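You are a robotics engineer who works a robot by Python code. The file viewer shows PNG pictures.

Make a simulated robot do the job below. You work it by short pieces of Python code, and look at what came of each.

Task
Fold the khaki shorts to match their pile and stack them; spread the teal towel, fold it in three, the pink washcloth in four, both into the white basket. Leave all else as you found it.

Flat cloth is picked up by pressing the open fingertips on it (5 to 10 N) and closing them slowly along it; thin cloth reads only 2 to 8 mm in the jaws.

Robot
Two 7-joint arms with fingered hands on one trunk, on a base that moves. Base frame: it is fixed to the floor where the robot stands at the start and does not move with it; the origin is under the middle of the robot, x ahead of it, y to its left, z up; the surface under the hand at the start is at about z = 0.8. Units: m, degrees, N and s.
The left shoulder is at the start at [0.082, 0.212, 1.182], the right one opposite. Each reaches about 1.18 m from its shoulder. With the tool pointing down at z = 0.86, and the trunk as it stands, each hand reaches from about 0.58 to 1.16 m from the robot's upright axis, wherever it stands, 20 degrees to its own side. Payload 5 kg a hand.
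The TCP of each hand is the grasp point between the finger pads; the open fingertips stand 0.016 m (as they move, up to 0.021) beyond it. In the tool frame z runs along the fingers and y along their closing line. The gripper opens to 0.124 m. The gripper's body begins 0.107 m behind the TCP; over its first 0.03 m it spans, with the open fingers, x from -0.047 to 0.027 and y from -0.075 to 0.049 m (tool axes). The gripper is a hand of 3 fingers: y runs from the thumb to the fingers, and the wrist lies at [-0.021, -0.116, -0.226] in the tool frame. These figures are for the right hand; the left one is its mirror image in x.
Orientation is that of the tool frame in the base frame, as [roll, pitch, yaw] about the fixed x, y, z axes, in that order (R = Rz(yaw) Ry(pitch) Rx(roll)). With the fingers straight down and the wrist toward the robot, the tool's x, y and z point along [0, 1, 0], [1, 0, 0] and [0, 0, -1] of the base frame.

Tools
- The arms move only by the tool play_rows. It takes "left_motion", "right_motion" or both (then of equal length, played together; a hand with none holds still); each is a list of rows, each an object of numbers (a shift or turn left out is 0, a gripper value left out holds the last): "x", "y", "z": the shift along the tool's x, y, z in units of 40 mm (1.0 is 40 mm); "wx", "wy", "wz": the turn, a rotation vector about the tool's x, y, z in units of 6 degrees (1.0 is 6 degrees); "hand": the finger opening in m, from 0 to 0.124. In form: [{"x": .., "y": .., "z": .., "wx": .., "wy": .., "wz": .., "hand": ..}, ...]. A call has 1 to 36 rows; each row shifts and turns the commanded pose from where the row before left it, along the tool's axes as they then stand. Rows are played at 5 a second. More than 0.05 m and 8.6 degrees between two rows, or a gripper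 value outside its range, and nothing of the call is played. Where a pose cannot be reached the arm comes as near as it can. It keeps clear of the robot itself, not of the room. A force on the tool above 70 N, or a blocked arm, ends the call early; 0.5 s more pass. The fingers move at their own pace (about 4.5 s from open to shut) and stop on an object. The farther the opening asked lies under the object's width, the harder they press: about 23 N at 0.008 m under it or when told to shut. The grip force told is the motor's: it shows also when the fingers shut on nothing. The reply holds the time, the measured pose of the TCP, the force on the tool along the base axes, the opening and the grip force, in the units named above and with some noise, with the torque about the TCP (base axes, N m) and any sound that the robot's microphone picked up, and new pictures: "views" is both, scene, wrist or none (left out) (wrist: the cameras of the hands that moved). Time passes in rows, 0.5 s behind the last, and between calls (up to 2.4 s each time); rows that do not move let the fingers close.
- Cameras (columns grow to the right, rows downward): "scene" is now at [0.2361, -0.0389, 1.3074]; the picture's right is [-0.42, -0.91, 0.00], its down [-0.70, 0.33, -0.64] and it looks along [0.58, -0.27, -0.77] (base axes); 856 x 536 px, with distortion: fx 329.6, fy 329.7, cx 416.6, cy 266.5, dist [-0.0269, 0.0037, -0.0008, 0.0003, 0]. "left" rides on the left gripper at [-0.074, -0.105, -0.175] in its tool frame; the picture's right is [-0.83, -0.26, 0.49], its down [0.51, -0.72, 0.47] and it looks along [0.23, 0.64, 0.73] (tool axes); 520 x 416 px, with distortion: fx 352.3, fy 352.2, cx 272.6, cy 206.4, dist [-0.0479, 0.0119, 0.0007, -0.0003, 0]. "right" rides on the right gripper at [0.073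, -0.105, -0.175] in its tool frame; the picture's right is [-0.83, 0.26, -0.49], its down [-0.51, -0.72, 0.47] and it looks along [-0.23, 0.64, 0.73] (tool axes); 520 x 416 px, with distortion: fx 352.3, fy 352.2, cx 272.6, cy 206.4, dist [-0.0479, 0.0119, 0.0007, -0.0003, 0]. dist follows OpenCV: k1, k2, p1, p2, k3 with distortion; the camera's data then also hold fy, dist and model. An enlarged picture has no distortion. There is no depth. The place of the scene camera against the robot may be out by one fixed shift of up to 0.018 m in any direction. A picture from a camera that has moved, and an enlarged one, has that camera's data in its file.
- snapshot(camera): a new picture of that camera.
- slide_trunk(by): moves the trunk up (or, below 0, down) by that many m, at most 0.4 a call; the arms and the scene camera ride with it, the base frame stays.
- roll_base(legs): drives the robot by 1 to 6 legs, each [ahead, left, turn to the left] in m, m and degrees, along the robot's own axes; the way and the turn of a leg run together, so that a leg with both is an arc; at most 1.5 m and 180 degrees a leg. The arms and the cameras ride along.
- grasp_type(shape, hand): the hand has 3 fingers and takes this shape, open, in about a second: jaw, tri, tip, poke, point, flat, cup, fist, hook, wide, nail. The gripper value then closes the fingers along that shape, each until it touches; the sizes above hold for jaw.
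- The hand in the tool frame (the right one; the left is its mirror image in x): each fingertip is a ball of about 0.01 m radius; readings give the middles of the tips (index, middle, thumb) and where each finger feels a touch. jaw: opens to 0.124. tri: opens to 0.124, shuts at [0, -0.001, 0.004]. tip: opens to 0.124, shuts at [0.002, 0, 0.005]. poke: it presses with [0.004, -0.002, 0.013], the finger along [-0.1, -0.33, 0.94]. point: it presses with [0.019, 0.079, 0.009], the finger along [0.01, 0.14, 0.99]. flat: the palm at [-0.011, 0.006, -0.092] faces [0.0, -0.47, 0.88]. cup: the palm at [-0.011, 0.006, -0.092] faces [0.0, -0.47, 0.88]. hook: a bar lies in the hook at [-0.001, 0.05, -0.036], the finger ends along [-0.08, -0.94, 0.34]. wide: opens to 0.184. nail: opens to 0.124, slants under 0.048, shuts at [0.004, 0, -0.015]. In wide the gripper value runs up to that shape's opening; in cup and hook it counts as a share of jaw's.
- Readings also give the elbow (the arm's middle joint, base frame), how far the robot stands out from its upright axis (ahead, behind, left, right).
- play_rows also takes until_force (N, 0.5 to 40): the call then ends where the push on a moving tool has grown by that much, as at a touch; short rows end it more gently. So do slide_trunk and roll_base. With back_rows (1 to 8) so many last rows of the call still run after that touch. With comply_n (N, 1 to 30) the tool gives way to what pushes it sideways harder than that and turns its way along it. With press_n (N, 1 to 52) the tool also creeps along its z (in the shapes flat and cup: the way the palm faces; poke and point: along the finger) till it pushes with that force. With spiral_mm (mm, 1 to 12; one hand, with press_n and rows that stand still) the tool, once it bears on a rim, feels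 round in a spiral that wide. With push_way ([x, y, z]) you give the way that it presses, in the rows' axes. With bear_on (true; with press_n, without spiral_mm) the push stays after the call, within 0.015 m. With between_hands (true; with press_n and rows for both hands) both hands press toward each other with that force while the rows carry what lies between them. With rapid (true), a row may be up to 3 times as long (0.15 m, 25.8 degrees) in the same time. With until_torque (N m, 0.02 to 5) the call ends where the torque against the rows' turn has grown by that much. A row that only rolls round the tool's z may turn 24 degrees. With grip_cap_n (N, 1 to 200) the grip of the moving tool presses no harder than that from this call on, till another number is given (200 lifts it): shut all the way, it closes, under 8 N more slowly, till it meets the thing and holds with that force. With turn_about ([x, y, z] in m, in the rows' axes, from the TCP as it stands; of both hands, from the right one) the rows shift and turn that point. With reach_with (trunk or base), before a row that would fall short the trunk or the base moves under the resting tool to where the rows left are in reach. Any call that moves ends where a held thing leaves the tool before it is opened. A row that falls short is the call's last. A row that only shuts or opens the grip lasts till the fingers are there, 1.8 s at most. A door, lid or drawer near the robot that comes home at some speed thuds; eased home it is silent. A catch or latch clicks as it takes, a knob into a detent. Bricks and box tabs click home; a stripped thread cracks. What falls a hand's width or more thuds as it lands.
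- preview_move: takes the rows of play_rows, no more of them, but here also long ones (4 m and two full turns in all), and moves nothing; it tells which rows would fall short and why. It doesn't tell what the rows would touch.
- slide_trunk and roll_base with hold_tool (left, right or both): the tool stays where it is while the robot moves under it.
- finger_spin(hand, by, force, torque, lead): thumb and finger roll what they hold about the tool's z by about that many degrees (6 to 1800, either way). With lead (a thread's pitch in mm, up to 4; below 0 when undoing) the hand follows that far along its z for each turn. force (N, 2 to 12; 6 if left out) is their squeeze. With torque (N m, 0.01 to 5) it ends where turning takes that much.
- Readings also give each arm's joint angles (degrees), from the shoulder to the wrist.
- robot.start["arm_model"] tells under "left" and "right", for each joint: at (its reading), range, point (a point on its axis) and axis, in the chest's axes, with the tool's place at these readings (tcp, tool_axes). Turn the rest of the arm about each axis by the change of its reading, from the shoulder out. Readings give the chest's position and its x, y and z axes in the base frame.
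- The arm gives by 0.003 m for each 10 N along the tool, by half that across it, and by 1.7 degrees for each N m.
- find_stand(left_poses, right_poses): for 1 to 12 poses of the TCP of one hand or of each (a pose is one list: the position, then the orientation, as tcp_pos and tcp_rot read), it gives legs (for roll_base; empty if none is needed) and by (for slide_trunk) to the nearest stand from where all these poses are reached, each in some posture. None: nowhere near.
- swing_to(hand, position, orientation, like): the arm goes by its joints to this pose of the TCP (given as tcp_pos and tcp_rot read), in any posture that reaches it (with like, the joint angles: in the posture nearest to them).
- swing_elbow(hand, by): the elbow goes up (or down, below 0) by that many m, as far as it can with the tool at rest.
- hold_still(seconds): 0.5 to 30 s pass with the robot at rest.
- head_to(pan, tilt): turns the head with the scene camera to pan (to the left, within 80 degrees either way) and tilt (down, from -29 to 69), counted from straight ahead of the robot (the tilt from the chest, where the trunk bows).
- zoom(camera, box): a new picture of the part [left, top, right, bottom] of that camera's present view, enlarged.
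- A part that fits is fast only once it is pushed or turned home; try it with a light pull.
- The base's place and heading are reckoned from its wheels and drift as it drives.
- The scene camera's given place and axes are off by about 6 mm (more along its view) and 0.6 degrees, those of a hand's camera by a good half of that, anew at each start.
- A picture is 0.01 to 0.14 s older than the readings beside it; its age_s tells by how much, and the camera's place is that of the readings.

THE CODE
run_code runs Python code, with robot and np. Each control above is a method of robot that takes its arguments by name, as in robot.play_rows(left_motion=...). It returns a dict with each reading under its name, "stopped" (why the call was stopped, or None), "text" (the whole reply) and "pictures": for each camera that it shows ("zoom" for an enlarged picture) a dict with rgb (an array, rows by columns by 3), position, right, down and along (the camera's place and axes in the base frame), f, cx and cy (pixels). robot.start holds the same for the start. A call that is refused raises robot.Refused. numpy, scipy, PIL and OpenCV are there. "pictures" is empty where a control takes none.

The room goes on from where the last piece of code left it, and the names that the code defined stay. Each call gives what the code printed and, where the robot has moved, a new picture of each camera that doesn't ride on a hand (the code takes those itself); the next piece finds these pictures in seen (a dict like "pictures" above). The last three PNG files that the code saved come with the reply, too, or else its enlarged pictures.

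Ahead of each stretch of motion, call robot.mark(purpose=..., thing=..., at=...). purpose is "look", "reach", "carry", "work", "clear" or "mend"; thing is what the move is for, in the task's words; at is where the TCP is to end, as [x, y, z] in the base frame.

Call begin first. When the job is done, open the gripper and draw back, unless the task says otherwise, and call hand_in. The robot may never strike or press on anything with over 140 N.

Request:
begin()

```text
The code runs in /workdir/runs/start0.
time: 0.0
left_tcp_pos: [0.8304, -0.0314, 1.0098]
left_tcp_rot: [-179.8, 0.2, 90.0]
left_force: [0.0, 0.0, 0.0]
left_moment: [0.0, 0.0, 0.0]
left_grip_width: 0.1236
left_grip_force: 0.1
left_shape: jaw
left_fingertips: [[-0.0085, 0.0712, 0.0042], [0.0153, 0.0724, 0.0048], [-0.0005, -0.0719, 0.0021]]
left_joint angles: [102.3, 19.8, -57.7, 95.4, 39.3, -97.8, 56.4]
left_elbow: [0.524, 0.345, 1.051]
right_tcp_pos: [0.4979, -0.5529, 1.0056]
right_tcp_rot: [179.5, 0.2, 90.1]
right_force: [0.0, 0.0, 0.0]
right_moment: [0.0, 0.0, 0.0]
right_grip_width: 0.1236
right_grip_force: 0.1
right_shape: jaw
right_fingertips: [[0.0084, 0.0713, 0.0043], [-0.0157, 0.0716, 0.0058], [-0.0004, -0.0727, 0.002]]
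right_joint angles: [37.2, 141.8, -42.3, 127.7, -27.0, 4.9, 152.3]
right_elbow: [0.0709, -0.5271, 1.544]
trunk travel left (down, up): [-0.376, 0.187]
robot x, y, heading: [-0.0009, 0.0021, -0.0]
stands out: [0.93, 0.28, 0.44, 0.67]
chest position: [0.0652, -0.0001, 1.1923]
chest axes: [[0.8557, 0.0, -0.5174], [0.0, 1.0, 0.0], [0.5174, 0.0, 0.8557]]
head pan, tilt: [-25.1, 50.5]
at 0 s; pictures: scene
```

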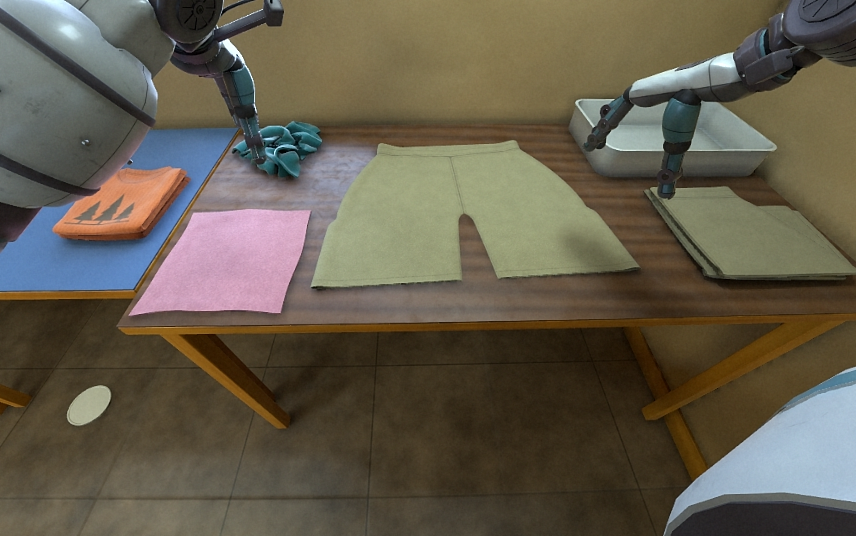

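```python
import numpy as np, cv2, json
from PIL import Image
print(robot.start.keys())
print({k:(v if k!='pictures' else None) for k,v in robot.start.items() if k not in('text',)})
p=robot.start['pictures']['scene']
print({k:v for k,v in p.items() if k!='rgb'})
z1=robot.zoom(camera='scene',box=[620,160,856,308])
Image.fromarray(z1['pictures']['zoom']['rgb']).save('z1.png')
z2=robot.zoom(camera='scene',box=[290,110,660,320])
Image.fromarray(z2['pictures']['zoom']['rgb']).save('z2.png')
z3=robot.zoom(camera='scene',box=[110,100,350,340])
Image.fromarray(z3['pictures']['zoom']['rgb']).save('z3.png')
print({k:v for k,v in z3['pictures']['zoom'].items() if k!='rgb'})
```

```text
dict_keys(['stopped', 'text', 'time', 'left_tcp_pos', 'left_tcp_rot', 'left_force', 'left_moment', 'left_grip_width', 'left_grip_force', 'left_shape', 'left_fingertips', 'left_joint angles', 'left_elbow', 'right_tcp_pos', 'right_tcp_rot', 'right_force', 'right_moment', 'right_grip_width', 'right_grip_force', 'right_shape', 'right_fingertips', 'right_joint angles', 'right_elbow', 'trunk travel left (down, up)', 'robot x, y, heading', 'stands out', 'chest position', 'chest axes', 'head pan, tilt', 'pictures', 'arm_model'])
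{'stopped': None, 'time': 0.0, 'left_tcp_pos': [0.8304, -0.0314, 1.0098], 'left_tcp_rot': [-179.8, 0.2, 90.0], 'left_force': [0.0, 0.0, 0.0], 'left_moment': [0.0, 0.0, 0.0], 'left_grip_width': 0.1236, 'left_grip_force': 0.1, 'left_shape': 'jaw', 'left_fingertips': [[-0.0085, 0.0712, 0.0042], [0.0153, 0.0724, 0.0048], [-0.0005, -0.0719, 0.0021]], 'left_joint angles': [102.3, 19.8, -57.7, 95.4, 39.3, -97.8, 56.4], 'left_elbow': [0.524, 0.345, 1.051], 'right_tcp_pos': [0.4979, -0.5529, 1.0056], 'right_tcp_rot': [179.5, 0.2, 90.1], 'right_force': [0.0, 0.0, 0.0], 'right_moment': [0.0, 0.0, 0.0], 'right_grip_width': 0.1236, 'right_grip_force': 0.1, 'right_shape': 'jaw', 'right_fingertips': [[0.0084, 0.0713, 0.0043], [-0.0157, 0.0716, 0.0058], [-0.0004, -0.0727, 0.002]], 'right_joint angles': [37.2, 141.8, -42.3, 127.7, -27.0, 4.9, 152.3], 'right_elbow': [0.0709, -0.5271, 1.544], 'trunk travel left (down, up)': [-0.376, 0.187], 'robot x, y, heading': [-0.0009, 0.0021, -0.0], 'stands out': [0.93, 0.28, 0.44, 0.67], 'chest position': [0.0652, -0.0001, 1.1923], 'chest axes': [[0.8557, 0.0, -0.5174], [0.0, 1.0, 0.0], [0.5174, 0.0, 0.8557]], 'head pan, tilt': [-25.1, 50.5], 'pictures': None, 'arm_model': {'left': {'at': [102.28, 19.8, -57.74, 95.43, 39.26, -97.76, 56.39], 'range': [[-66.0, 170.0], [-23.0, 147.0], [-147.0, 147.0], [2.0, 144.0], [-164.0, 164.0], [-115.0, 115.0], [-172.0, 172.0]], 'point': [[0.02, 0.1279, 0.0], [0.02, 0.2117, 0.0], [0.1519, 0.2603, 0.0287], [0.4658, 0.3452, 0.1167], [0.5103, 0.2381, 0.2051], [0.5339, -0.0094, 0.3735], [0.5848, -0.0095, 0.3529]], 'axis': [[0.0, -1.0, 0.0], [-0.2128, 0.0, 0.9771], [-0.9194, -0.3387, -0.2002], [0.3566, -0.5023, -0.7878], [-0.0784, 0.8241, -0.5609], [-0.3131, -0.5546, -0.771], [-0.9272, 0.0028, 0.3745]], 'slides': [False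, False, False, False, False, False, False], 'tcp': [0.7492, -0.0315, 0.2399], 'tool_axes': [[0.0022, 1.0, -0.0022], [0.8571, -0.0008, 0.5151], [0.5151, -0.003, -0.8571]]}, 'right': {'at': [37.21, 141.8, -42.33, 127.68, -27.02, 4.92, 152.32], 'range': [[-66.0, 170.0], [-23.0, 147.0], [-147.0, 147.0], [2.0, 144.0], [-164.0, 164.0], [-115.0, 115.0], [-172.0, 172.0]], 'point': [[0.02, -0.128, 0.0], [0.02, -0.2117, 0.0], [-0.0482, -0.3005, 0.0898], [-0.1772, -0.5266, 0.3036], [-0.0372, -0.5615, 0.2827], [0.2498, -0.5738, 0.1953], [0.3011, -0.5739, 0.1753]], 'axis': [[0.0, -1.0, 0.0], [-0.7964, 0.0, -0.6047], [-0.4752, -0.6184, 0.6259], [0.2598, 0.581, 0.7713], [0.9558, -0.0408, -0.2912], [0.1689, 0.8869, 0.43], [0.9316, -0.0012, -0.3634]], 'slides': [False, False, False, False, False, False, False], 'tcp': [0.4668, -0.5529, 0.0642], 'tool_axes': [[0.0, 1.0, -0.0032], [0.8509, 0.0016, 0.5253], [0.5253, -0.0027, -0.8509]]}}}
{'position': array([ 0.2361, -0.0389,  1.3074]), 'right': array([-0.4238, -0.9058,  0.    ]), 'down': array([-0.6988,  0.3269, -0.6362]), 'along': array([ 0.5763, -0.2696, -0.7715]), 'f': 329.6, 'cx': 416.6, 'cy': 266.5, 'fy': 329.7, 'dist': array([-0.0269,  0.0037, -0.0008,  0.0003,  0.    ]), 'model': 'radial', 'age_s': 0.036}
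{'position': array([ 0.2361, -0.0389,  1.3074]), 'right': array([-0.4238, -0.9058,  0.    ]), 'down': array([-0.6988,  0.3269, -0.6362]), 'along': array([ 0.5763, -0.2696, -0.7715]), 'f': 718.6, 'cx': 844.0, 'cy': 371.8, 'age_s': 0.036}
at 0 s; pictures: z1.png, z2.png, z3.png
```

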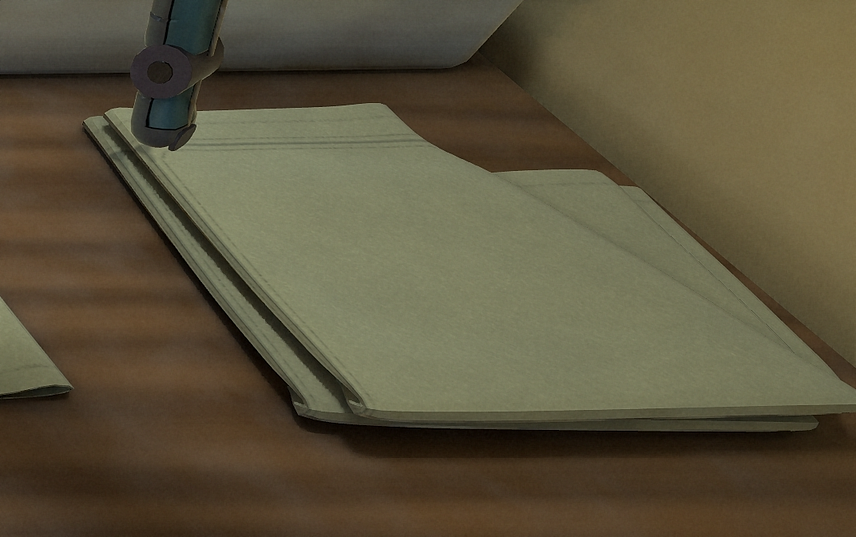

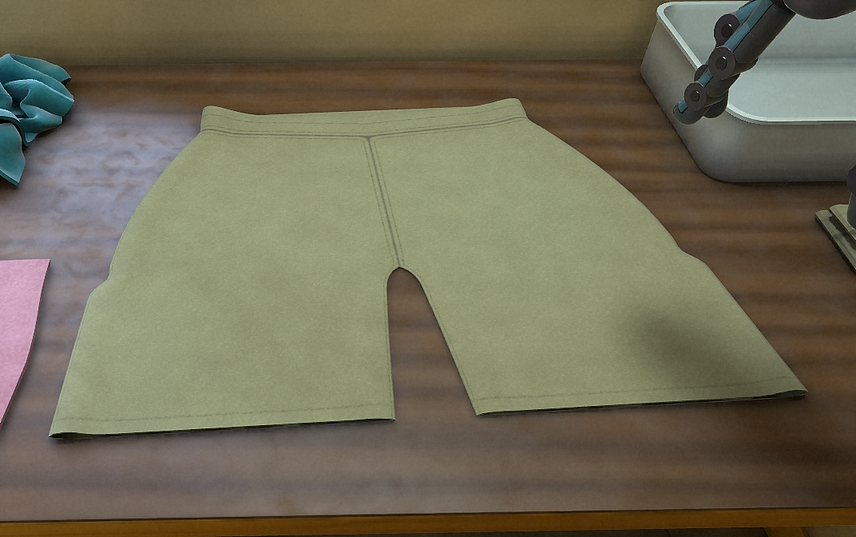

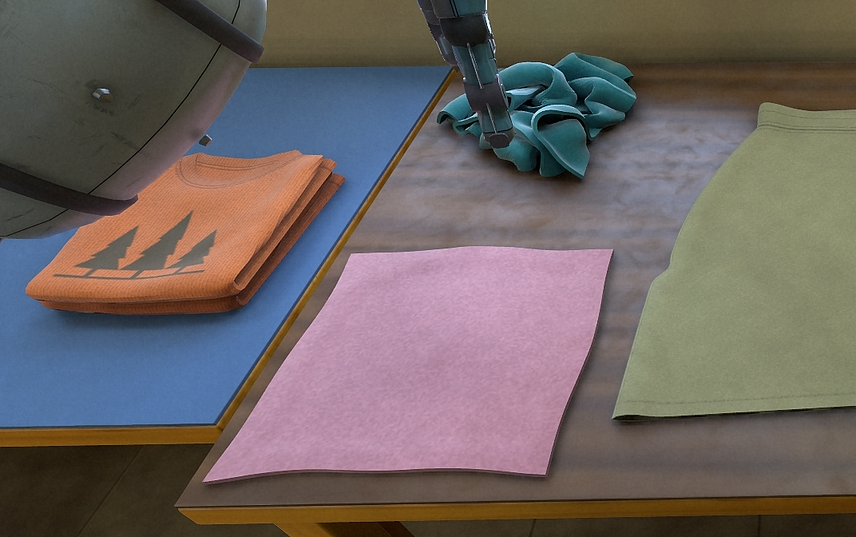

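```python
def proj(p,P):
    P=np.atleast_2d(np.array(P,float)); d=P-p['position']
    x=d@p['right']; y=d@p['down']; z=d@p['along']
    z=np.where(z<1e-3,1e-3,z)
    a=x/z;b=y/z
    if 'dist' in p and p['dist'] is not None:
        k1,k2,p1,p2,k3=p['dist']; r2=a*a+b*b
        r2c=np.minimum(r2,6)
        s=1+k1*r2c+k2*r2c**2+k3*r2c**3
        a,b=a*s+2*p1*a*b+p2*(r2+2*a*a), b*s+p1*(r2+2*b*b)+2*p2*a*b
    return np.stack([p['f']*a+p['cx'],p.get('fy',p['f'])*b+p['cy']],-1)
def ray(p,u,v):
    if 'dist' in p and p['dist'] is not None:
        K=np.array([[p['f'],0,p['cx']],[0,p.get('fy',p['f']),p['cy']],[0,0,1]])
        a,b=cv2.undistortPoints(np.array([[[u,v]]],float),K,np.array(p['dist'],float))[0,0]
    else: a=(u-p['cx'])/p['f']; b=(v-p['cy'])/p['f']
    d=a*p['right']+b*p['down']+p['along']; return d/np.linalg.norm(d)
def hit(p,u,v,z=0.8):
    d=ray(p,u,v); t=(z-p['position'][2])/d[2]; return p['position']+t*d
p0=robot.start['pictures']['scene']
for n,uv in dict(tFL=(118,327),tFR=(856,314),tFM=(480,321),tBL=(242,127),tBR=(570,125),tR=(758,176)).items(): print(n,hit(p0,*uv).round(3))
```

```text
tFL [0.713 0.32  0.8  ]
tFR [ 0.168 -0.901  0.8  ]
tFM [ 0.455 -0.265  0.8  ]
tBL [1.356 0.038 0.8  ]
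tBR [ 0.931 -0.895  0.8  ]
tR [ 0.512 -1.172  0.8  ]
at 0 s; pictures: none, as the robot has not moved
```

```python
a=robot.snapshot(camera='left'); b=robot.snapshot(camera='right')
pl0=a['pictures']['left']; pr0=b['pictures']['right']
Image.fromarray(pl0['rgb']).resize((1040,832)).save('l.png'); Image.fromarray(pr0['rgb']).resize((1040,832)).save('r.png')
for q in (pl0,pr0): print({k:v for k,v in q.items() if k!='rgb'})
```

```text
{'position': array([ 0.726 , -0.1046,  1.1846]), 'right': array([-0.2628, -0.8325, -0.4877]), 'down': array([-0.7226,  0.5048, -0.4723]), 'along': array([ 0.6394,  0.2283, -0.7343]), 'f': 352.3, 'cx': 272.6, 'cy': 206.4, 'fy': 352.2, 'dist': array([-0.0479,  0.0119,  0.0007, -0.0003,  0.    ]), 'model': 'radial', 'age_s': 0.039}
{'position': array([ 0.3913, -0.4794,  1.1788]), 'right': array([ 0.2591, -0.8271,  0.4987]), 'down': array([-0.7154, -0.5112, -0.4762]), 'along': array([ 0.6489, -0.2334, -0.7242]), 'f': 352.3, 'cx': 272.6, 'cy': 206.4, 'fy': 352.2, 'dist': array([-0.0479,  0.0119,  0.0007, -0.0003,  0.    ]), 'model': 'radial', 'age_s': 0.046}
at 0 s; pictures: l.png, r.png
```

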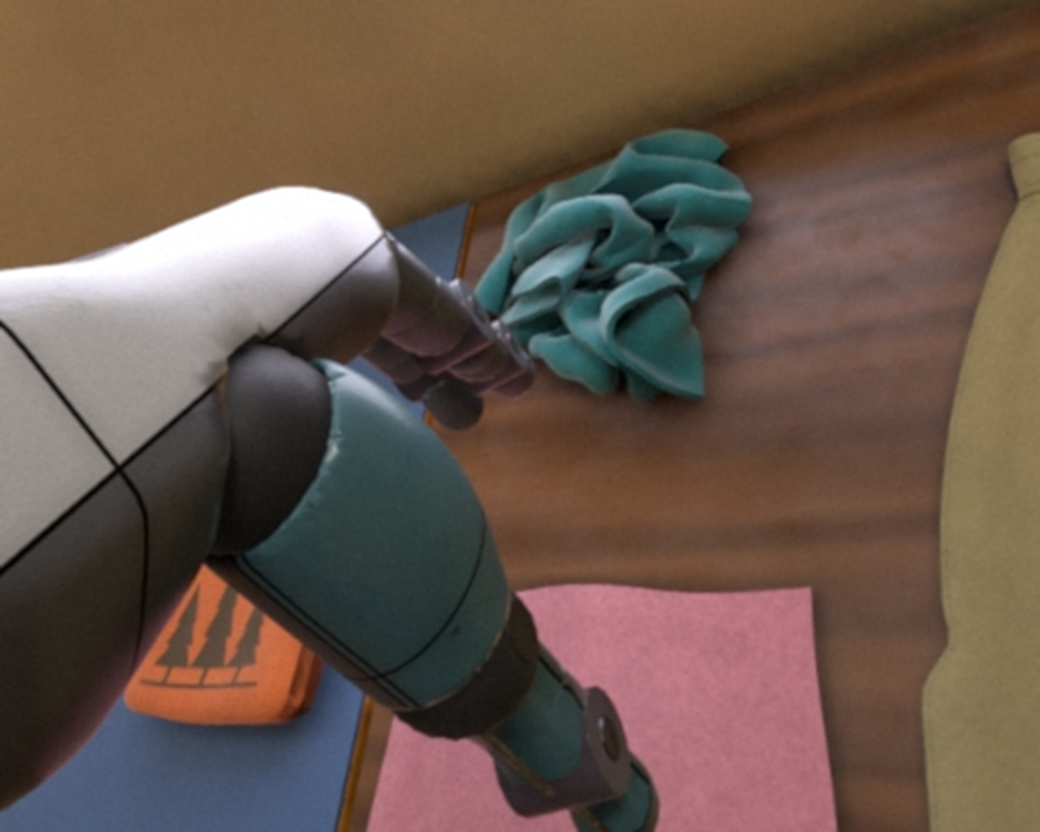

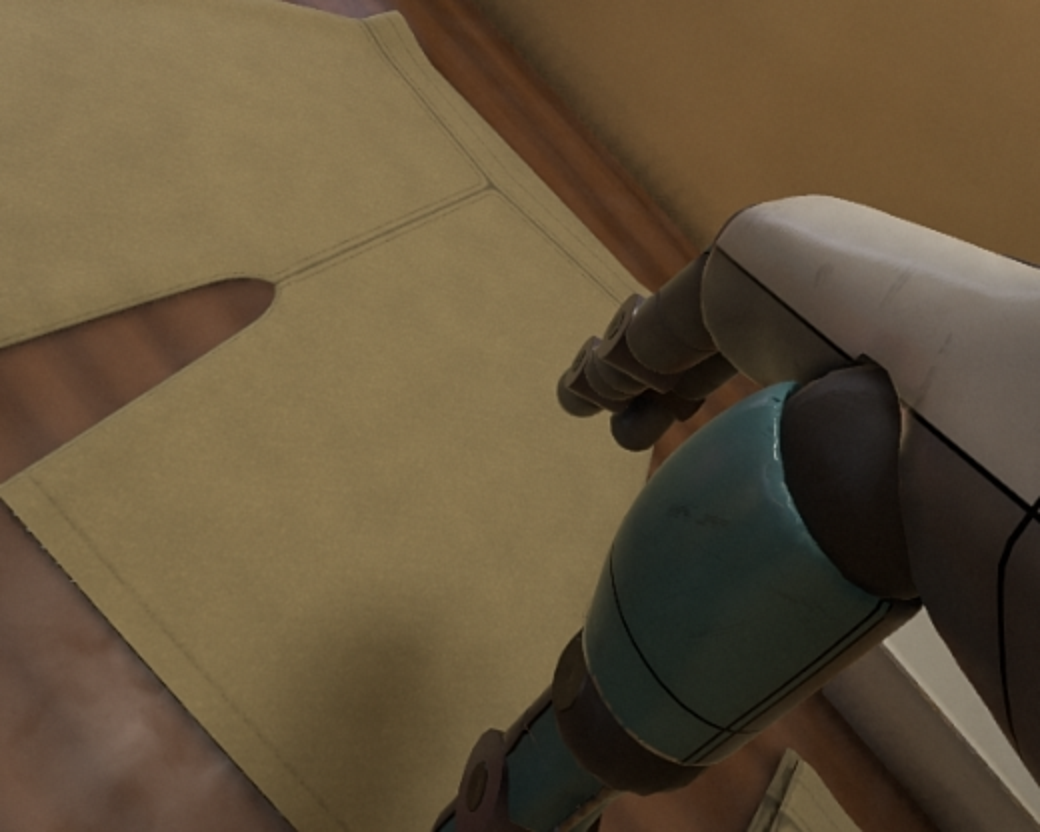

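```python
def tri(pairs):
    A=np.zeros((3,3));b=np.zeros(3)
    for p,u,v in pairs:
        d=ray(p,u,v);M=np.eye(3)-np.outer(d,d);A+=M;b+=M@p['position']
    X=np.linalg.solve(A,b)
    return X,[np.linalg.norm(np.cross(X-p['position'],ray(p,u,v))) for p,u,v in pairs]
Z1,Z2,Z3=[z['pictures']['zoom'] for z in (z1,z2,z3)]
print(tri([(Z2,400,267),(pr0,275/2,288/2)]))
print(tri([(Z2,370,138),(pr0,492/2,187/2)]))
print(tri([(Z2,477,413),(pr0,0,485/2)]))
print(tri([(Z3,613,249),(pl0,811/2,587/2)]))
print(tri([(Z3,586,180),(pl0,703/2,397/2)]))
print(tri([(Z2,204,107),(pl0,1010/2,143/2),(pr0,399/2,12/2)]))
TH=np.radians(-24.0)
EF=np.array([np.cos(TH),np.sin(TH),0]); EL=np.array([-np.sin(TH),np.cos(TH),0])
# table frame: a = ahead (depth), l = left
def T2B(a,l,z=0.8): return a*EF+l*EL+np.array([0,0,z])
def B2T(P): P=np.array(P,float); return np.array([P@EF,P@EL,P[2]])
from PIL import ImageDraw
def top(p,z=0.8,ar=(0.45,1.35),lr=(-1.05,0.75),s=700,name='top.png',grid=0.1,marks=()):
    H=int((ar[1]-ar[0])*s);W=int((lr[1]-lr[0])*s)
    jj,ii=np.meshgrid(np.arange(W),np.arange(H))
    A=ar[1]-ii/s;L=lr[1]-jj/s
    P=A[...,None]*EF+L[...,None]*EL+np.array([0,0,z])
    uv=proj(p,P.reshape(-1,3)).reshape(H,W,2).astype(np.float32)
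    im=cv2.remap(np.ascontiguousarray(p['rgb']),uv[...,0],uv[...,1],cv2.INTER_CUBIC)
    raw=im.copy()
    I=Image.fromarray(im);D=ImageDraw.Draw(I,'RGBA')
    if grid:
        for a in np.arange(np.ceil(ar[0]/grid-1e-6)*grid,ar[1],grid):
            y=(ar[1]-a)*s;D.line([0,y,W,y],fill=(255,255,255,70));D.text((2,y),'%.2f'%a,fill=(255,255,0,255))
        for l in np.arange(np.ceil(lr[0]/grid-1e-6)*grid,lr[1],grid):
            x=(lr[1]-l)*s;D.line([x,0,x,H],fill=(255,255,255,70));D.text((x+2,2),'%.2f'%l,fill=(255,255,0,255))
    for m in marks:
        x=(lr[1]-m[1])*s;y=(ar[1]-m[0])*s;D.ellipse([x-4,y-4,x+4,y+4],outline=(255,0,0,255))
    if name: I.save(name)
    return raw
top(p0);
```

```text
(array([ 0.72135618, -0.39318476,  0.78148802]), [np.float64(0.005379936962485863), np.float64(0.005379936962486088)])
(array([ 0.95332159, -0.48320508,  0.78126918]), [np.float64(0.00015637324475947296), np.float64(0.00015637324475958046)])
(array([ 0.52080543, -0.35405848,  0.78968183]), [np.float64(0.006867671950699499), np.float64(0.0068676719506993965)])
(array([ 0.85687831, -0.07785665,  0.81090822]), [np.float64(0.013413637918404603), np.float64(0.013413637918404577)])
(array([ 1.00363459, -0.07810258,  0.80030166]), [np.float64(0.01277037757487038), np.float64(0.012770377574870387)])
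(array([ 1.04443157, -0.3182254 ,  0.81814704]), [np.float64(0.017189615419358505), np.float64(0.011799772657257302), np.float64(0.0074439000157206885)])
at 0 s; pictures: top.png
```

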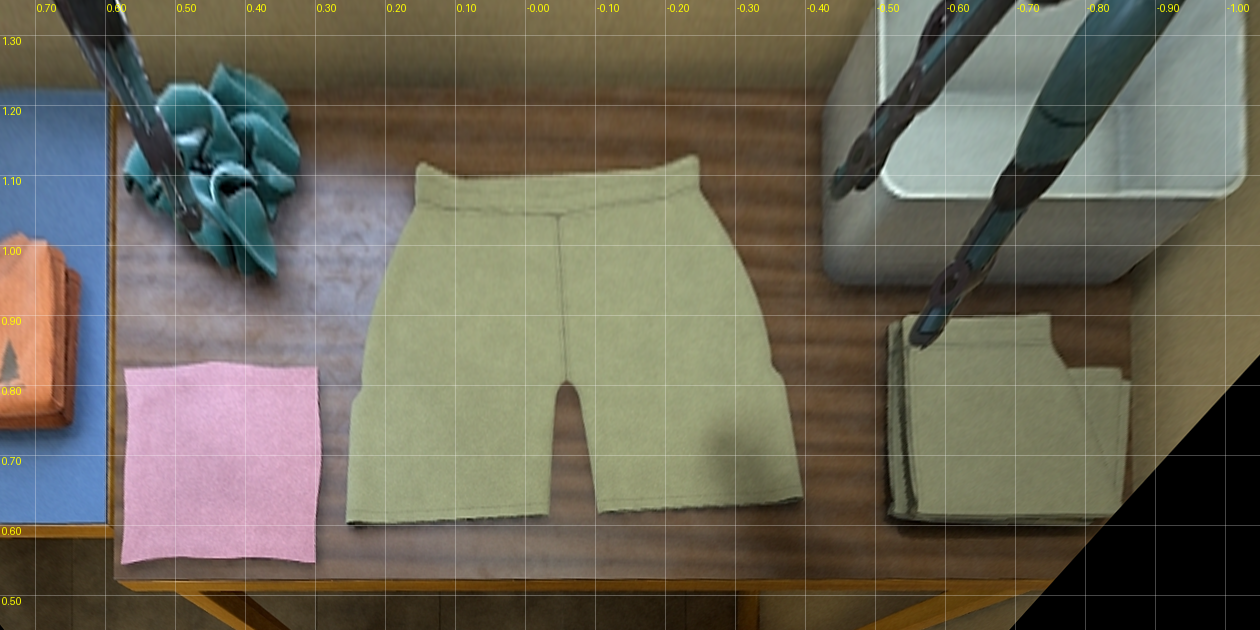

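```python
robot.mark(purpose='look',thing='pile of khaki shorts',at=[0.4979,-0.5529,1.0056])
r=robot.head_to(pan=-68,tilt=42)
p1=r['pictures']['scene']; print(r['text'])
print({k:v for k,v in p1.items() if k!='rgb'})
c=proj(p1,[T2B(0.74,-0.66,0.82)])[0];print(c)
za=robot.zoom(camera='scene',box=[int(c[0]-130),int(c[1]-81),int(c[0]+130),int(c[1]+81)])['pictures']['zoom']
Image.fromarray(za['rgb']).save('z1.png')
```

```text
time: 1.5
left_tcp_pos: [0.8304, -0.0314, 1.0099]
left_tcp_rot: [-179.8, 0.2, 90.0]
left_force: [0.0, -0.1, 0.0]
left_moment: [0.0, -0.01, 0.0]
left_grip_width: 0.1236
left_grip_force: 0.0
left_shape: jaw
left_fingertips: [[-0.0085, 0.0712, 0.0042], [0.0153, 0.0724, 0.0048], [-0.0005, -0.0719, 0.0021]]
left_joint angles: [102.3, 19.8, -57.7, 95.4, 39.3, -97.8, 56.4]
left_elbow: [0.524, 0.345, 1.051]
right_tcp_pos: [0.4979, -0.553, 1.0056]
right_tcp_rot: [179.5, 0.2, 90.1]
right_force: [-0.1, -0.1, 0.0]
right_moment: [0.02, -0.01, 0.0]
right_grip_width: 0.1236
right_grip_force: 0.3
right_shape: jaw
right_fingertips: [[0.0084, 0.0713, 0.0043], [-0.0157, 0.0716, 0.0058], [-0.0004, -0.0727, 0.002]]
right_joint angles: [37.2, 141.8, -42.3, 127.7, -27.0, 4.9, 152.3]
right_elbow: [0.0709, -0.5271, 1.544]
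trunk travel left (down, up): [-0.376, 0.187]
robot x, y, heading: [-0.0009, 0.0021, -0.0]
stands out: [0.93, 0.28, 0.44, 0.67]
chest position: [0.0652, -0.0001, 1.1923]
chest axes: [[0.8557, 0.0, -0.5174], [0.0, 1.0, 0.0], [0.5174, 0.0, 0.8557]]
head pan, tilt: [-68.1, 42.1]
{'position': array([ 0.1908, -0.0939,  1.3215]), 'right': array([-0.9278, -0.3732,  0.    ]), 'down': array([-0.2502,  0.622 , -0.742 ]), 'along': array([ 0.2769, -0.6884, -0.6704]), 'f': 329.6, 'cx': 416.6, 'cy': 266.5, 'fy': 329.7, 'dist': array([-0.0269,  0.0037, -0.0008,  0.0003,  0.    ]), 'model': 'radial', 'age_s': 0.041}
[451.53269954 202.27010156]
at 2 s; pictures: scene, z1.png
```

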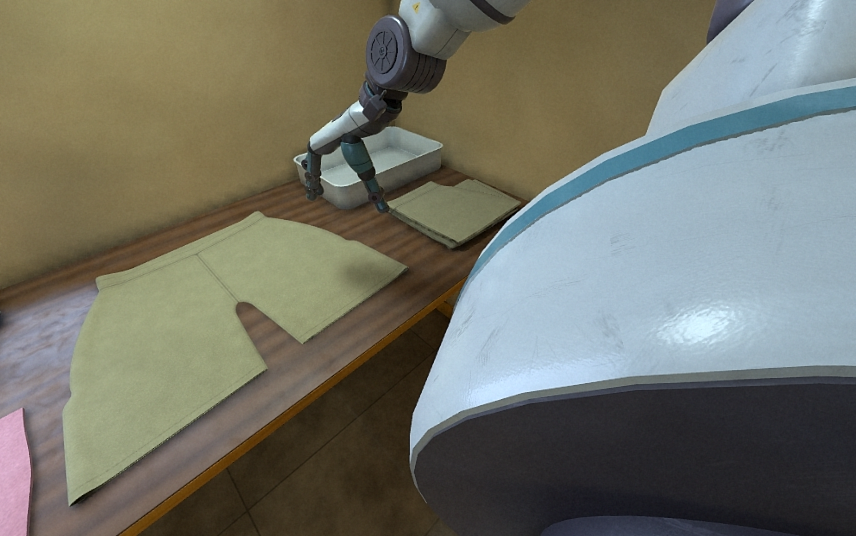

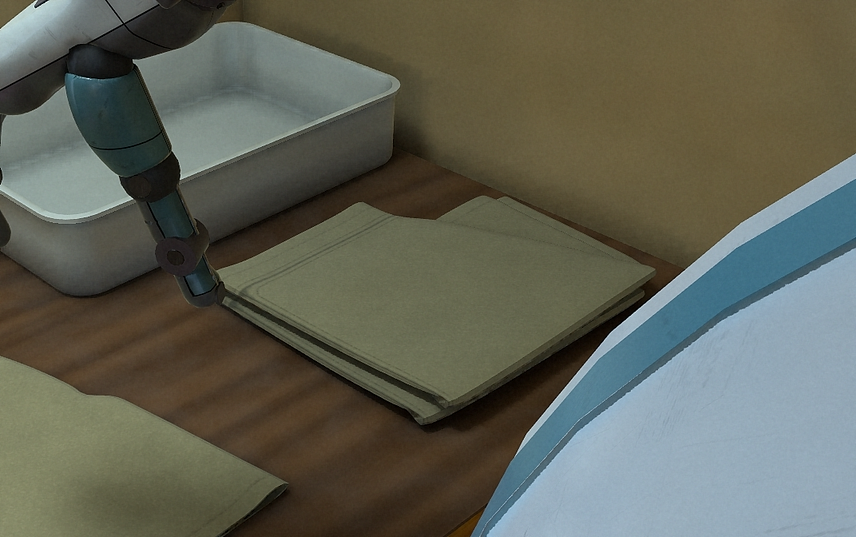

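```python
zb=robot.zoom(camera='scene',box=[380,165,530,259])['pictures']['zoom']
im=zb['rgb'].astype(float); im=np.clip((im/255)**0.8*255*1.35,0,255).astype(np.uint8)
Image.fromarray(im).resize((1712,1072),Image.LANCZOS).save('z1.png')
top(za,z=0.825,ar=(0.5,1.0),lr=(-0.95,-0.4),s=1600,name='top.png',grid=0.05);
zc=robot.zoom(camera='scene',box=[285,110,455,216])['pictures']['zoom']
Image.fromarray(zc['rgb']).save('z2.png')
```

```text
at 2 s; pictures: z1.png, top.png, z2.png
```

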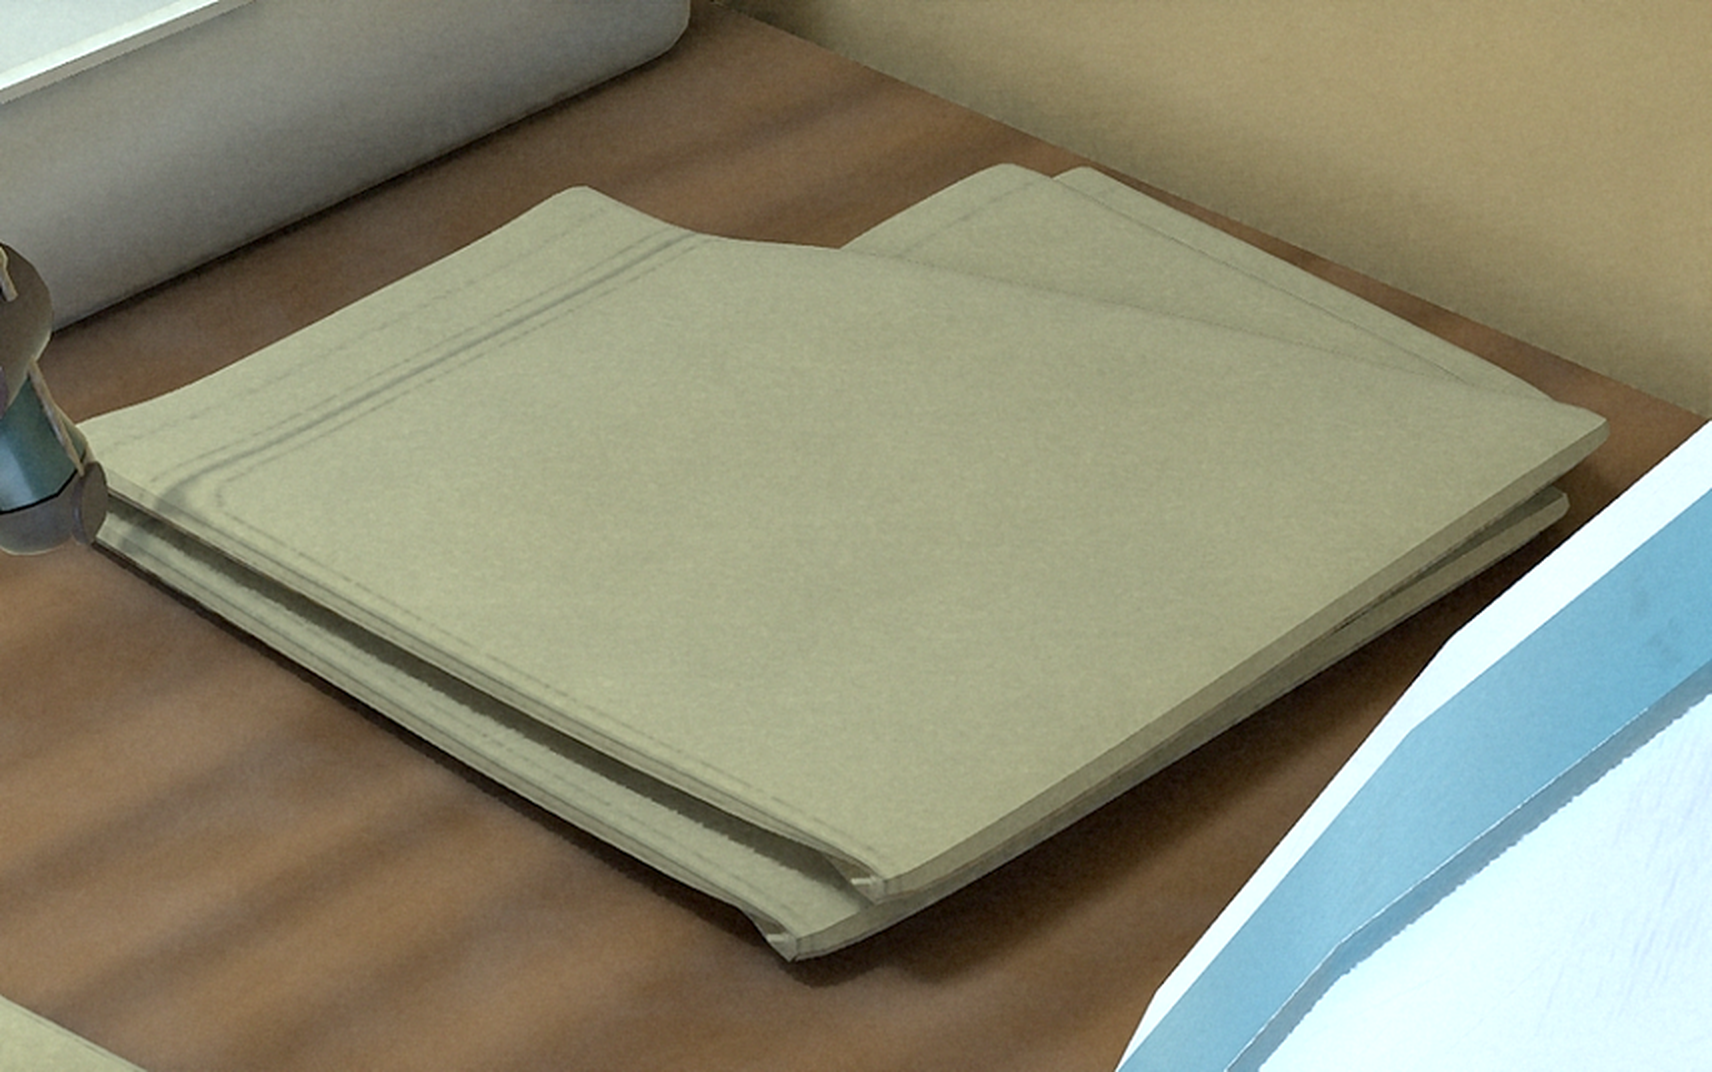

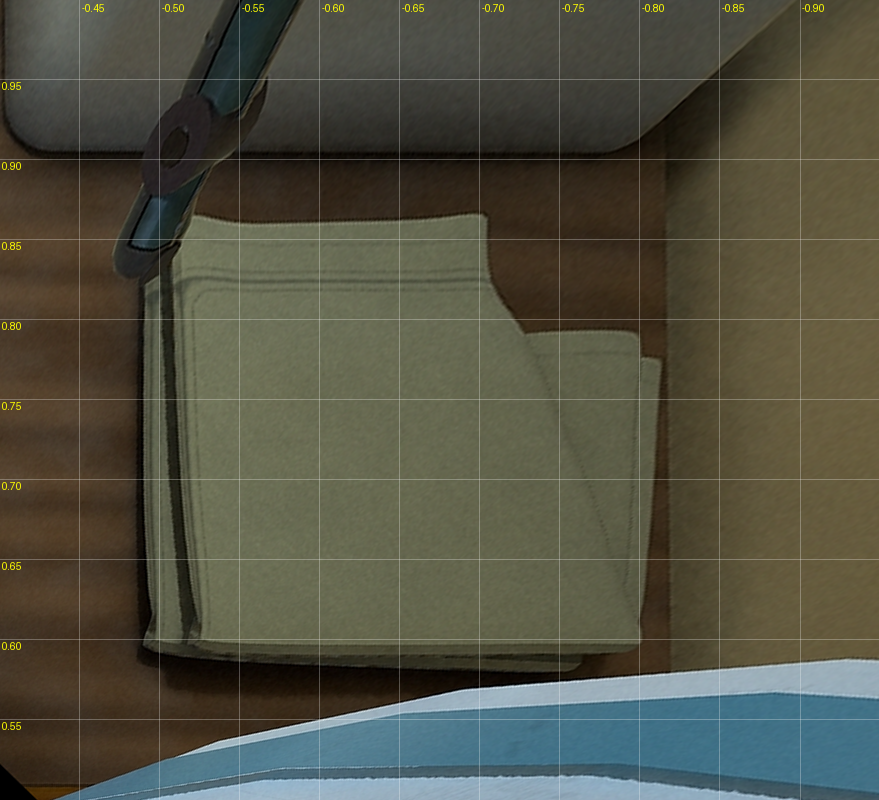

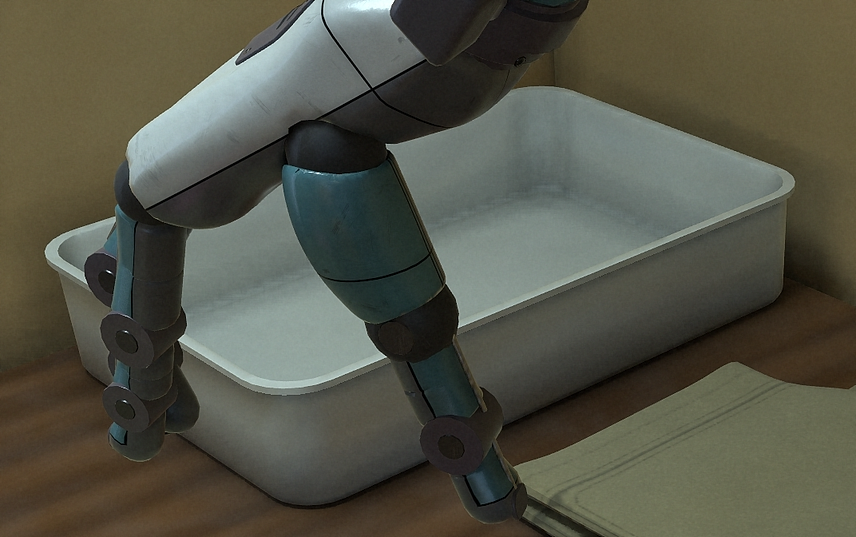

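```python
from scipy.spatial.transform import Rotation as Rot
S=r
def RR(rpy): return Rot.from_euler('xyz',rpy,degrees=True).as_matrix()
def pose(s,h): return np.array(s[h+'_tcp_pos'],float),RR(s[h+'_tcp_rot'])
def tips(s,h):
    P,R=pose(s,h); return P+np.array(s[h+'_fingertips'])@R.T
def overlay(p,pts,name,scale=1,rad=0.01):
    I=Image.fromarray(p['rgb']).resize((int(p['rgb'].shape[1]*scale),int(p['rgb'].shape[0]*scale)),Image.LANCZOS);D=ImageDraw.Draw(I)
    for P in pts:
        u,v=(proj(p,P)[0]+0.5)*scale; rr=rad*p['f']/((np.array(P)-p['position'])@p['along'])*scale
        D.ellipse([u-rr,v-rr,u+rr,v+rr],outline=(255,0,0))
    if name: I.save(name)
    return I
overlay(zc,tips(S,'right'),'z1.png')
overlay(Z3,tips(robot.start,'left'),'z2.png')
I1=overlay(pl0,tips(S,'left'),None,1.5);I2=overlay(pr0,tips(S,'right'),None,1.5)
Image.fromarray(np.hstack([np.array(I1),np.array(I2)])).save('z3.png')
```

```text
at 2 s; pictures: z1.png, z2.png, z3.png
```

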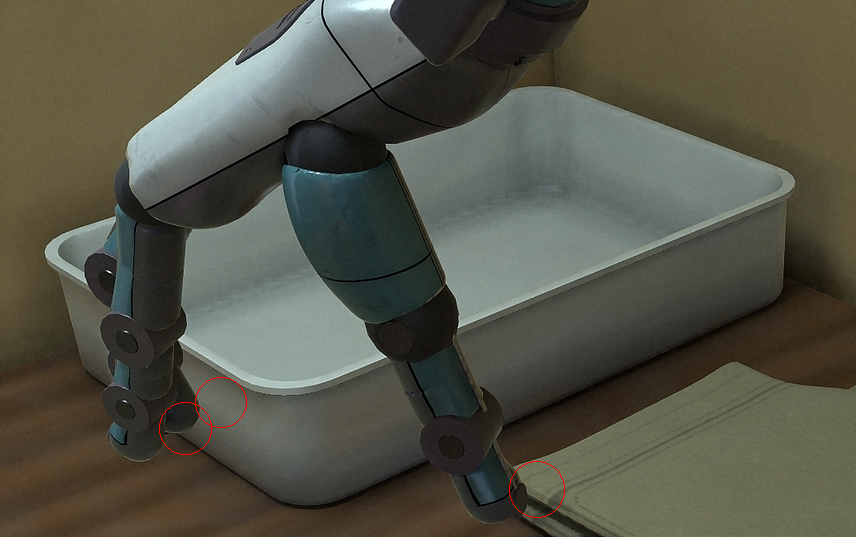

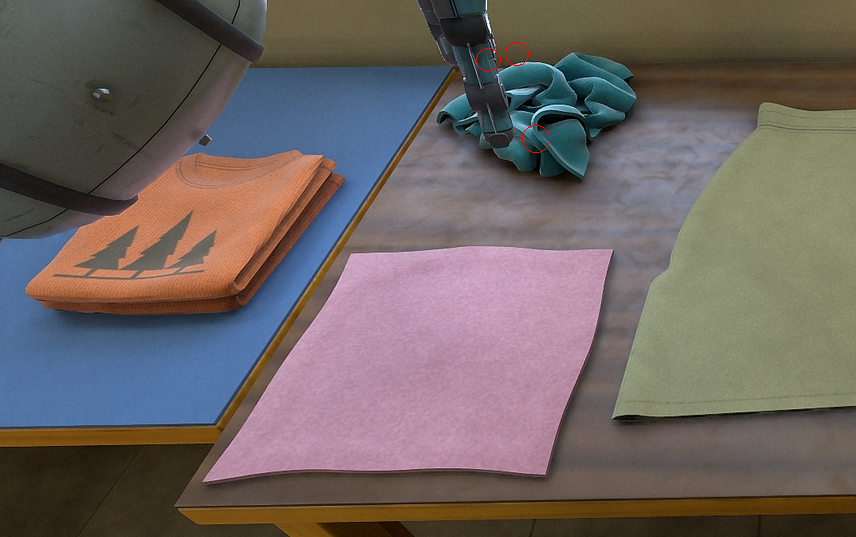

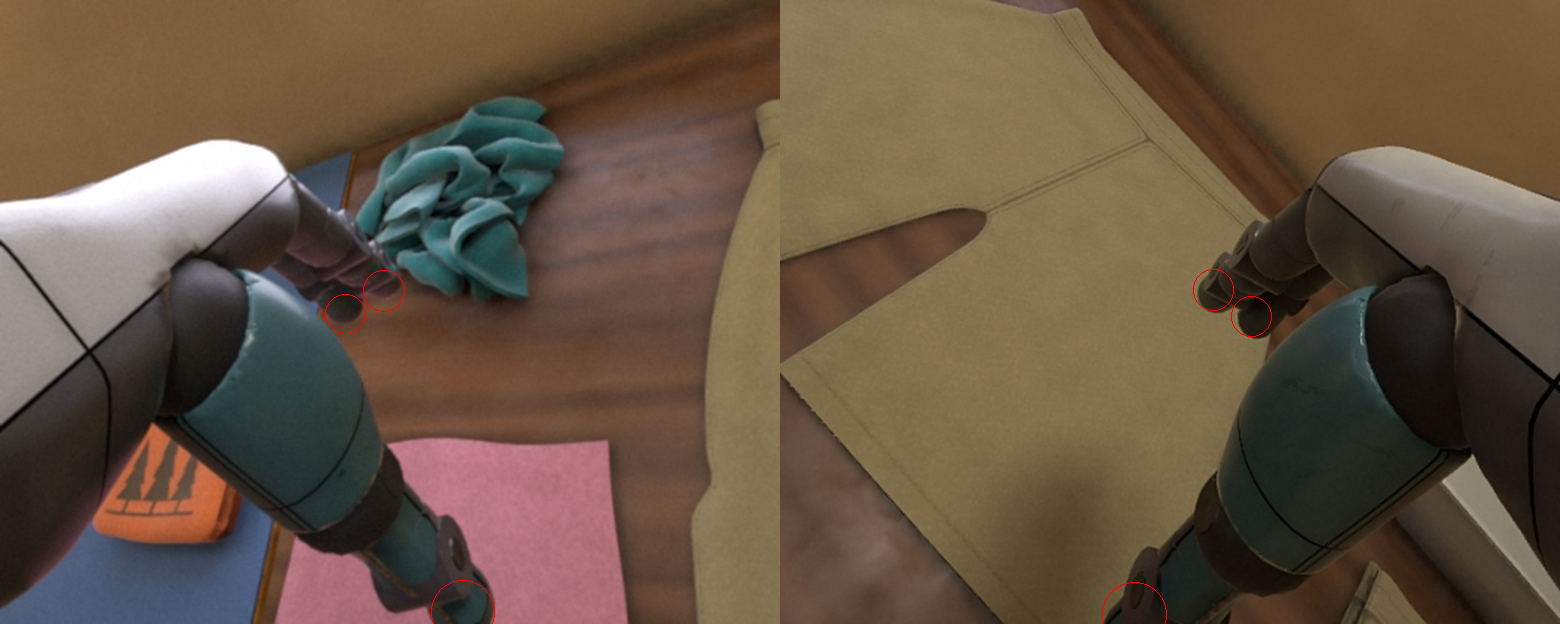

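```python
from scipy.optimize import least_squares
CAL=dict(scene=np.zeros(9),left=np.zeros(6),right=np.zeros(6))
def corr(p,kind,heading=0.0,cal=None):
    cal=cal or CAL; c=cal[kind]; q=dict(p)
    A=np.stack([p['right'],p['down'],p['along']],1)
    U,_,Vt=np.linalg.svd(A);A=U@Vt
    A2=A@Rot.from_rotvec(c[3:6]).as_matrix()
    pos=p['position']+A@c[:3]
    if kind=='scene': pos=pos+Rot.from_euler('z',heading,degrees=True).apply(c[6:9])
    q.update(position=pos,right=A2[:,0],down=A2[:,1],along=A2[:,2]);return q
tr=tips(S,'right');tl=tips(robot.start,'left')
known=[(zc,'scene',0,tr[0],(138,437)),(zc,'scene',0,tr[1],(176,408)),(zc,'scene',0,tr[2],(489,497)),(Z3,'scene',0,tl[2],(497,136)),(Z1,'scene',0,tr[2],(160,124)),(Z2,'scene',0,tr[0],(686,113)),
 (pl0,'left',0,tl[0],(382/1.5,283/1.5)),(pl0,'left',0,tl[1],(344/1.5,302/1.5)),(pr0,'right',0,tr[0],(435/1.5,292/1.5)),(pr0,'right',0,tr[1],(477/1.5,319/1.5))]
shared=[([(Z2,'scene',400,267),(pr0,'right',275/2,288/2),(p1,'scene',240,302)],0.003),
([(Z2,'scene',370,138),(pr0,'right',492/2,187/2),(p1,'scene',196,254)],0.005),
([(Z2,'scene',477,413),(pr0,'right',0,485/2),(p1,'scene',304,342)],0.004),
([(Z3,'scene',613,249),(pl0,'left',811/2,587/2),(p1,'scene',23,408)],0.003),
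([(Z3,'scene',586,180),(pl0,'left',703/2,397/2)],None),
([(Z3,'scene',668,267),(pl0,'left',947/2,645/2)],0.003),
([(Z3,'scene',452,67),(pl0,'left',472/2,202/2)],0.0),
([(Z2,'scene',201,131),(pl0,'left',1018/2,203/2),(pr0,'right',363/2,20/2)],None)]
def unpack(x): return dict(scene=x[:9],left=x[9:15],right=x[15:21]),x[21],x[22:].reshape(-1,3)
def res(x):
    cal,zt,P=unpack(x);o=[]
    o+=list(cal['scene']/np.array([.004,.004,.006,.007,.007,.007,.011,.011,.011]))
    for k in('left','right'): o+=list(cal[k]/np.array([.003,.003,.004,.005,.005,.005]))
    o.append((zt-0.8)/0.02)
    for p,k,hd,X,uv in known:
        q=corr(p,k,hd,cal);d=(X-q['position'])@q['along'];o+=list((proj(q,X)[0]-uv)*d/q['f']/(0.003 if k=='scene' else 0.0015))
    for (obs,dz),X in zip(shared,P):
        for p,k,u,v in obs:
            q=corr(p,k,0,cal);d=(X-q['position'])@q['along'];o+=list((proj(q,X)[0]-(u,v))*d/q['f']/0.0025)
        if dz is not None:o.append((X[2]-zt-dz)/0.002)
    return np.array(o)
x0=np.concatenate([np.zeros(21),[0.8]]+[hit(o[0][0],o[0][2],o[0][3]) for o,_ in shared])
sol=least_squares(res,x0);cal,zt,P=unpack(sol.x)
print({k:v.round(4) for k,v in cal.items()},zt,sol.cost);print(np.array([B2T(q) for q in P]).round(3));print(sol.fun.round(1))
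CAL=cal
top(corr(p0,'scene'),z=zt+0.003,s=800,name='top.png');
# arm model
AM=robot.start['arm_model']
def fk(h,q,chest_p,chest_R):
    m=AM[h];R=np.eye(3);t=np.zeros(3);pts=[]
    for i in range(7):
        pt=np.array(m['point'][i]);ax=np.array(m['axis'][i]);ax=ax/np.linalg.norm(ax)
        pts.append(R@pt+t)
        Ri=Rot.from_rotvec(ax*np.radians(q[i]-m['at'][i])).as_matrix()
        t=R@(pt-Ri@pt)+t;R=R@Ri
    P=R@np.array(m['tcp'])+t;Rt=R@np.array(m['tool_axes']).T
    return chest_p+chest_R@P,chest_R@Rt,np.array(pts)@chest_R.T+chest_p
def chest(s): return np.array(s['chest position']),np.array(s['chest axes']).T
for h in('left','right'): print([np.round(v,3) for v in fk(h,S[h+'_joint angles'],*chest(S))])
```

```text
{'scene': array([ 0.0035,  0.0019, -0.002 ,  0.0044,  0.007 ,  0.0066,  0.    ,
       -0.0154, -0.0076]), 'left': array([ 0.0004,  0.0029, -0.001 , -0.0037, -0.0001, -0.0053]), 'right': array([-0.0011, -0.0015,  0.0025, -0.0017, -0.0039, -0.0031])} 0.8053481454103664 11.614169699677731
[[ 0.795 -0.082  0.808]
 [ 1.022 -0.071  0.811]
 [ 0.611 -0.124  0.81 ]
 [ 0.815  0.265  0.809]
 [ 0.946  0.322  0.802]
 [ 0.785  0.205  0.809]
 [ 1.215  0.557  0.805]
 [ 1.037  0.127  0.812]]
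[ 0.9  0.5 -0.3  0.6  1.   0.9  0.  -1.4 -0.7  0.1  1.  -0.3 -0.7 -0.
 -1.1 -0.4 -0.5  0.6 -0.3 -0.8 -0.6  0.3 -0.3 -0.2 -0.5  0.1  0.5 -0.1
  0.6  0.3 -0.4  0.3  0.1 -0.2  0.2 -0.3 -0.   1.1  0.8 -0.1 -0.5 -0.4
  0.5  0.2  0.1 -0.5 -0.2  0.1 -0.1 -0.7 -0.4 -0.3  0.5  0.4 -0.3  0.1
  0.8  0.   0.2 -0.2 -0.4  0.7  0.1  0.3  0.1 -0.3 -0.   0.   0.   0.1
 -0.4  0.1  0.4 -0.2 -0.1  0.3  0.1 -0.2  0.1  0.7 -1.  -0.5  0.9 -0.3
 -0.4  0.1  0.2 -1.1 -0.8  0.5]
[array([ 0.831, -0.031,  1.01 ]), array([[-0.   ,  1.   , -0.003],
       [ 1.   ,  0.   , -0.003],
       [-0.003, -0.003, -1.   ]]), array([[ 0.082,  0.128,  1.182],
       [ 0.082,  0.212,  1.182],
       [ 0.21 ,  0.26 ,  1.138],
       [ 0.524,  0.345,  1.051],
       [ 0.608,  0.238,  1.104],
       [ 0.716, -0.009,  1.236],
       [ 0.748, -0.009,  1.192]])]
[array([ 0.498, -0.553,  1.006]), array([[-0.002,  1.   ,  0.01 ],
       [ 1.   ,  0.002, -0.003],
       [-0.003,  0.01 , -1.   ]]), array([[ 0.082, -0.128,  1.182],
       [ 0.082, -0.212,  1.182],
       [ 0.07 , -0.301,  1.294],
       [ 0.071, -0.527,  1.544],
       [ 0.18 , -0.562,  1.453],
       [ 0.38 , -0.574,  1.23 ],
       [ 0.414, -0.574,  1.187]])]
at 2 s; pictures: top.png
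```

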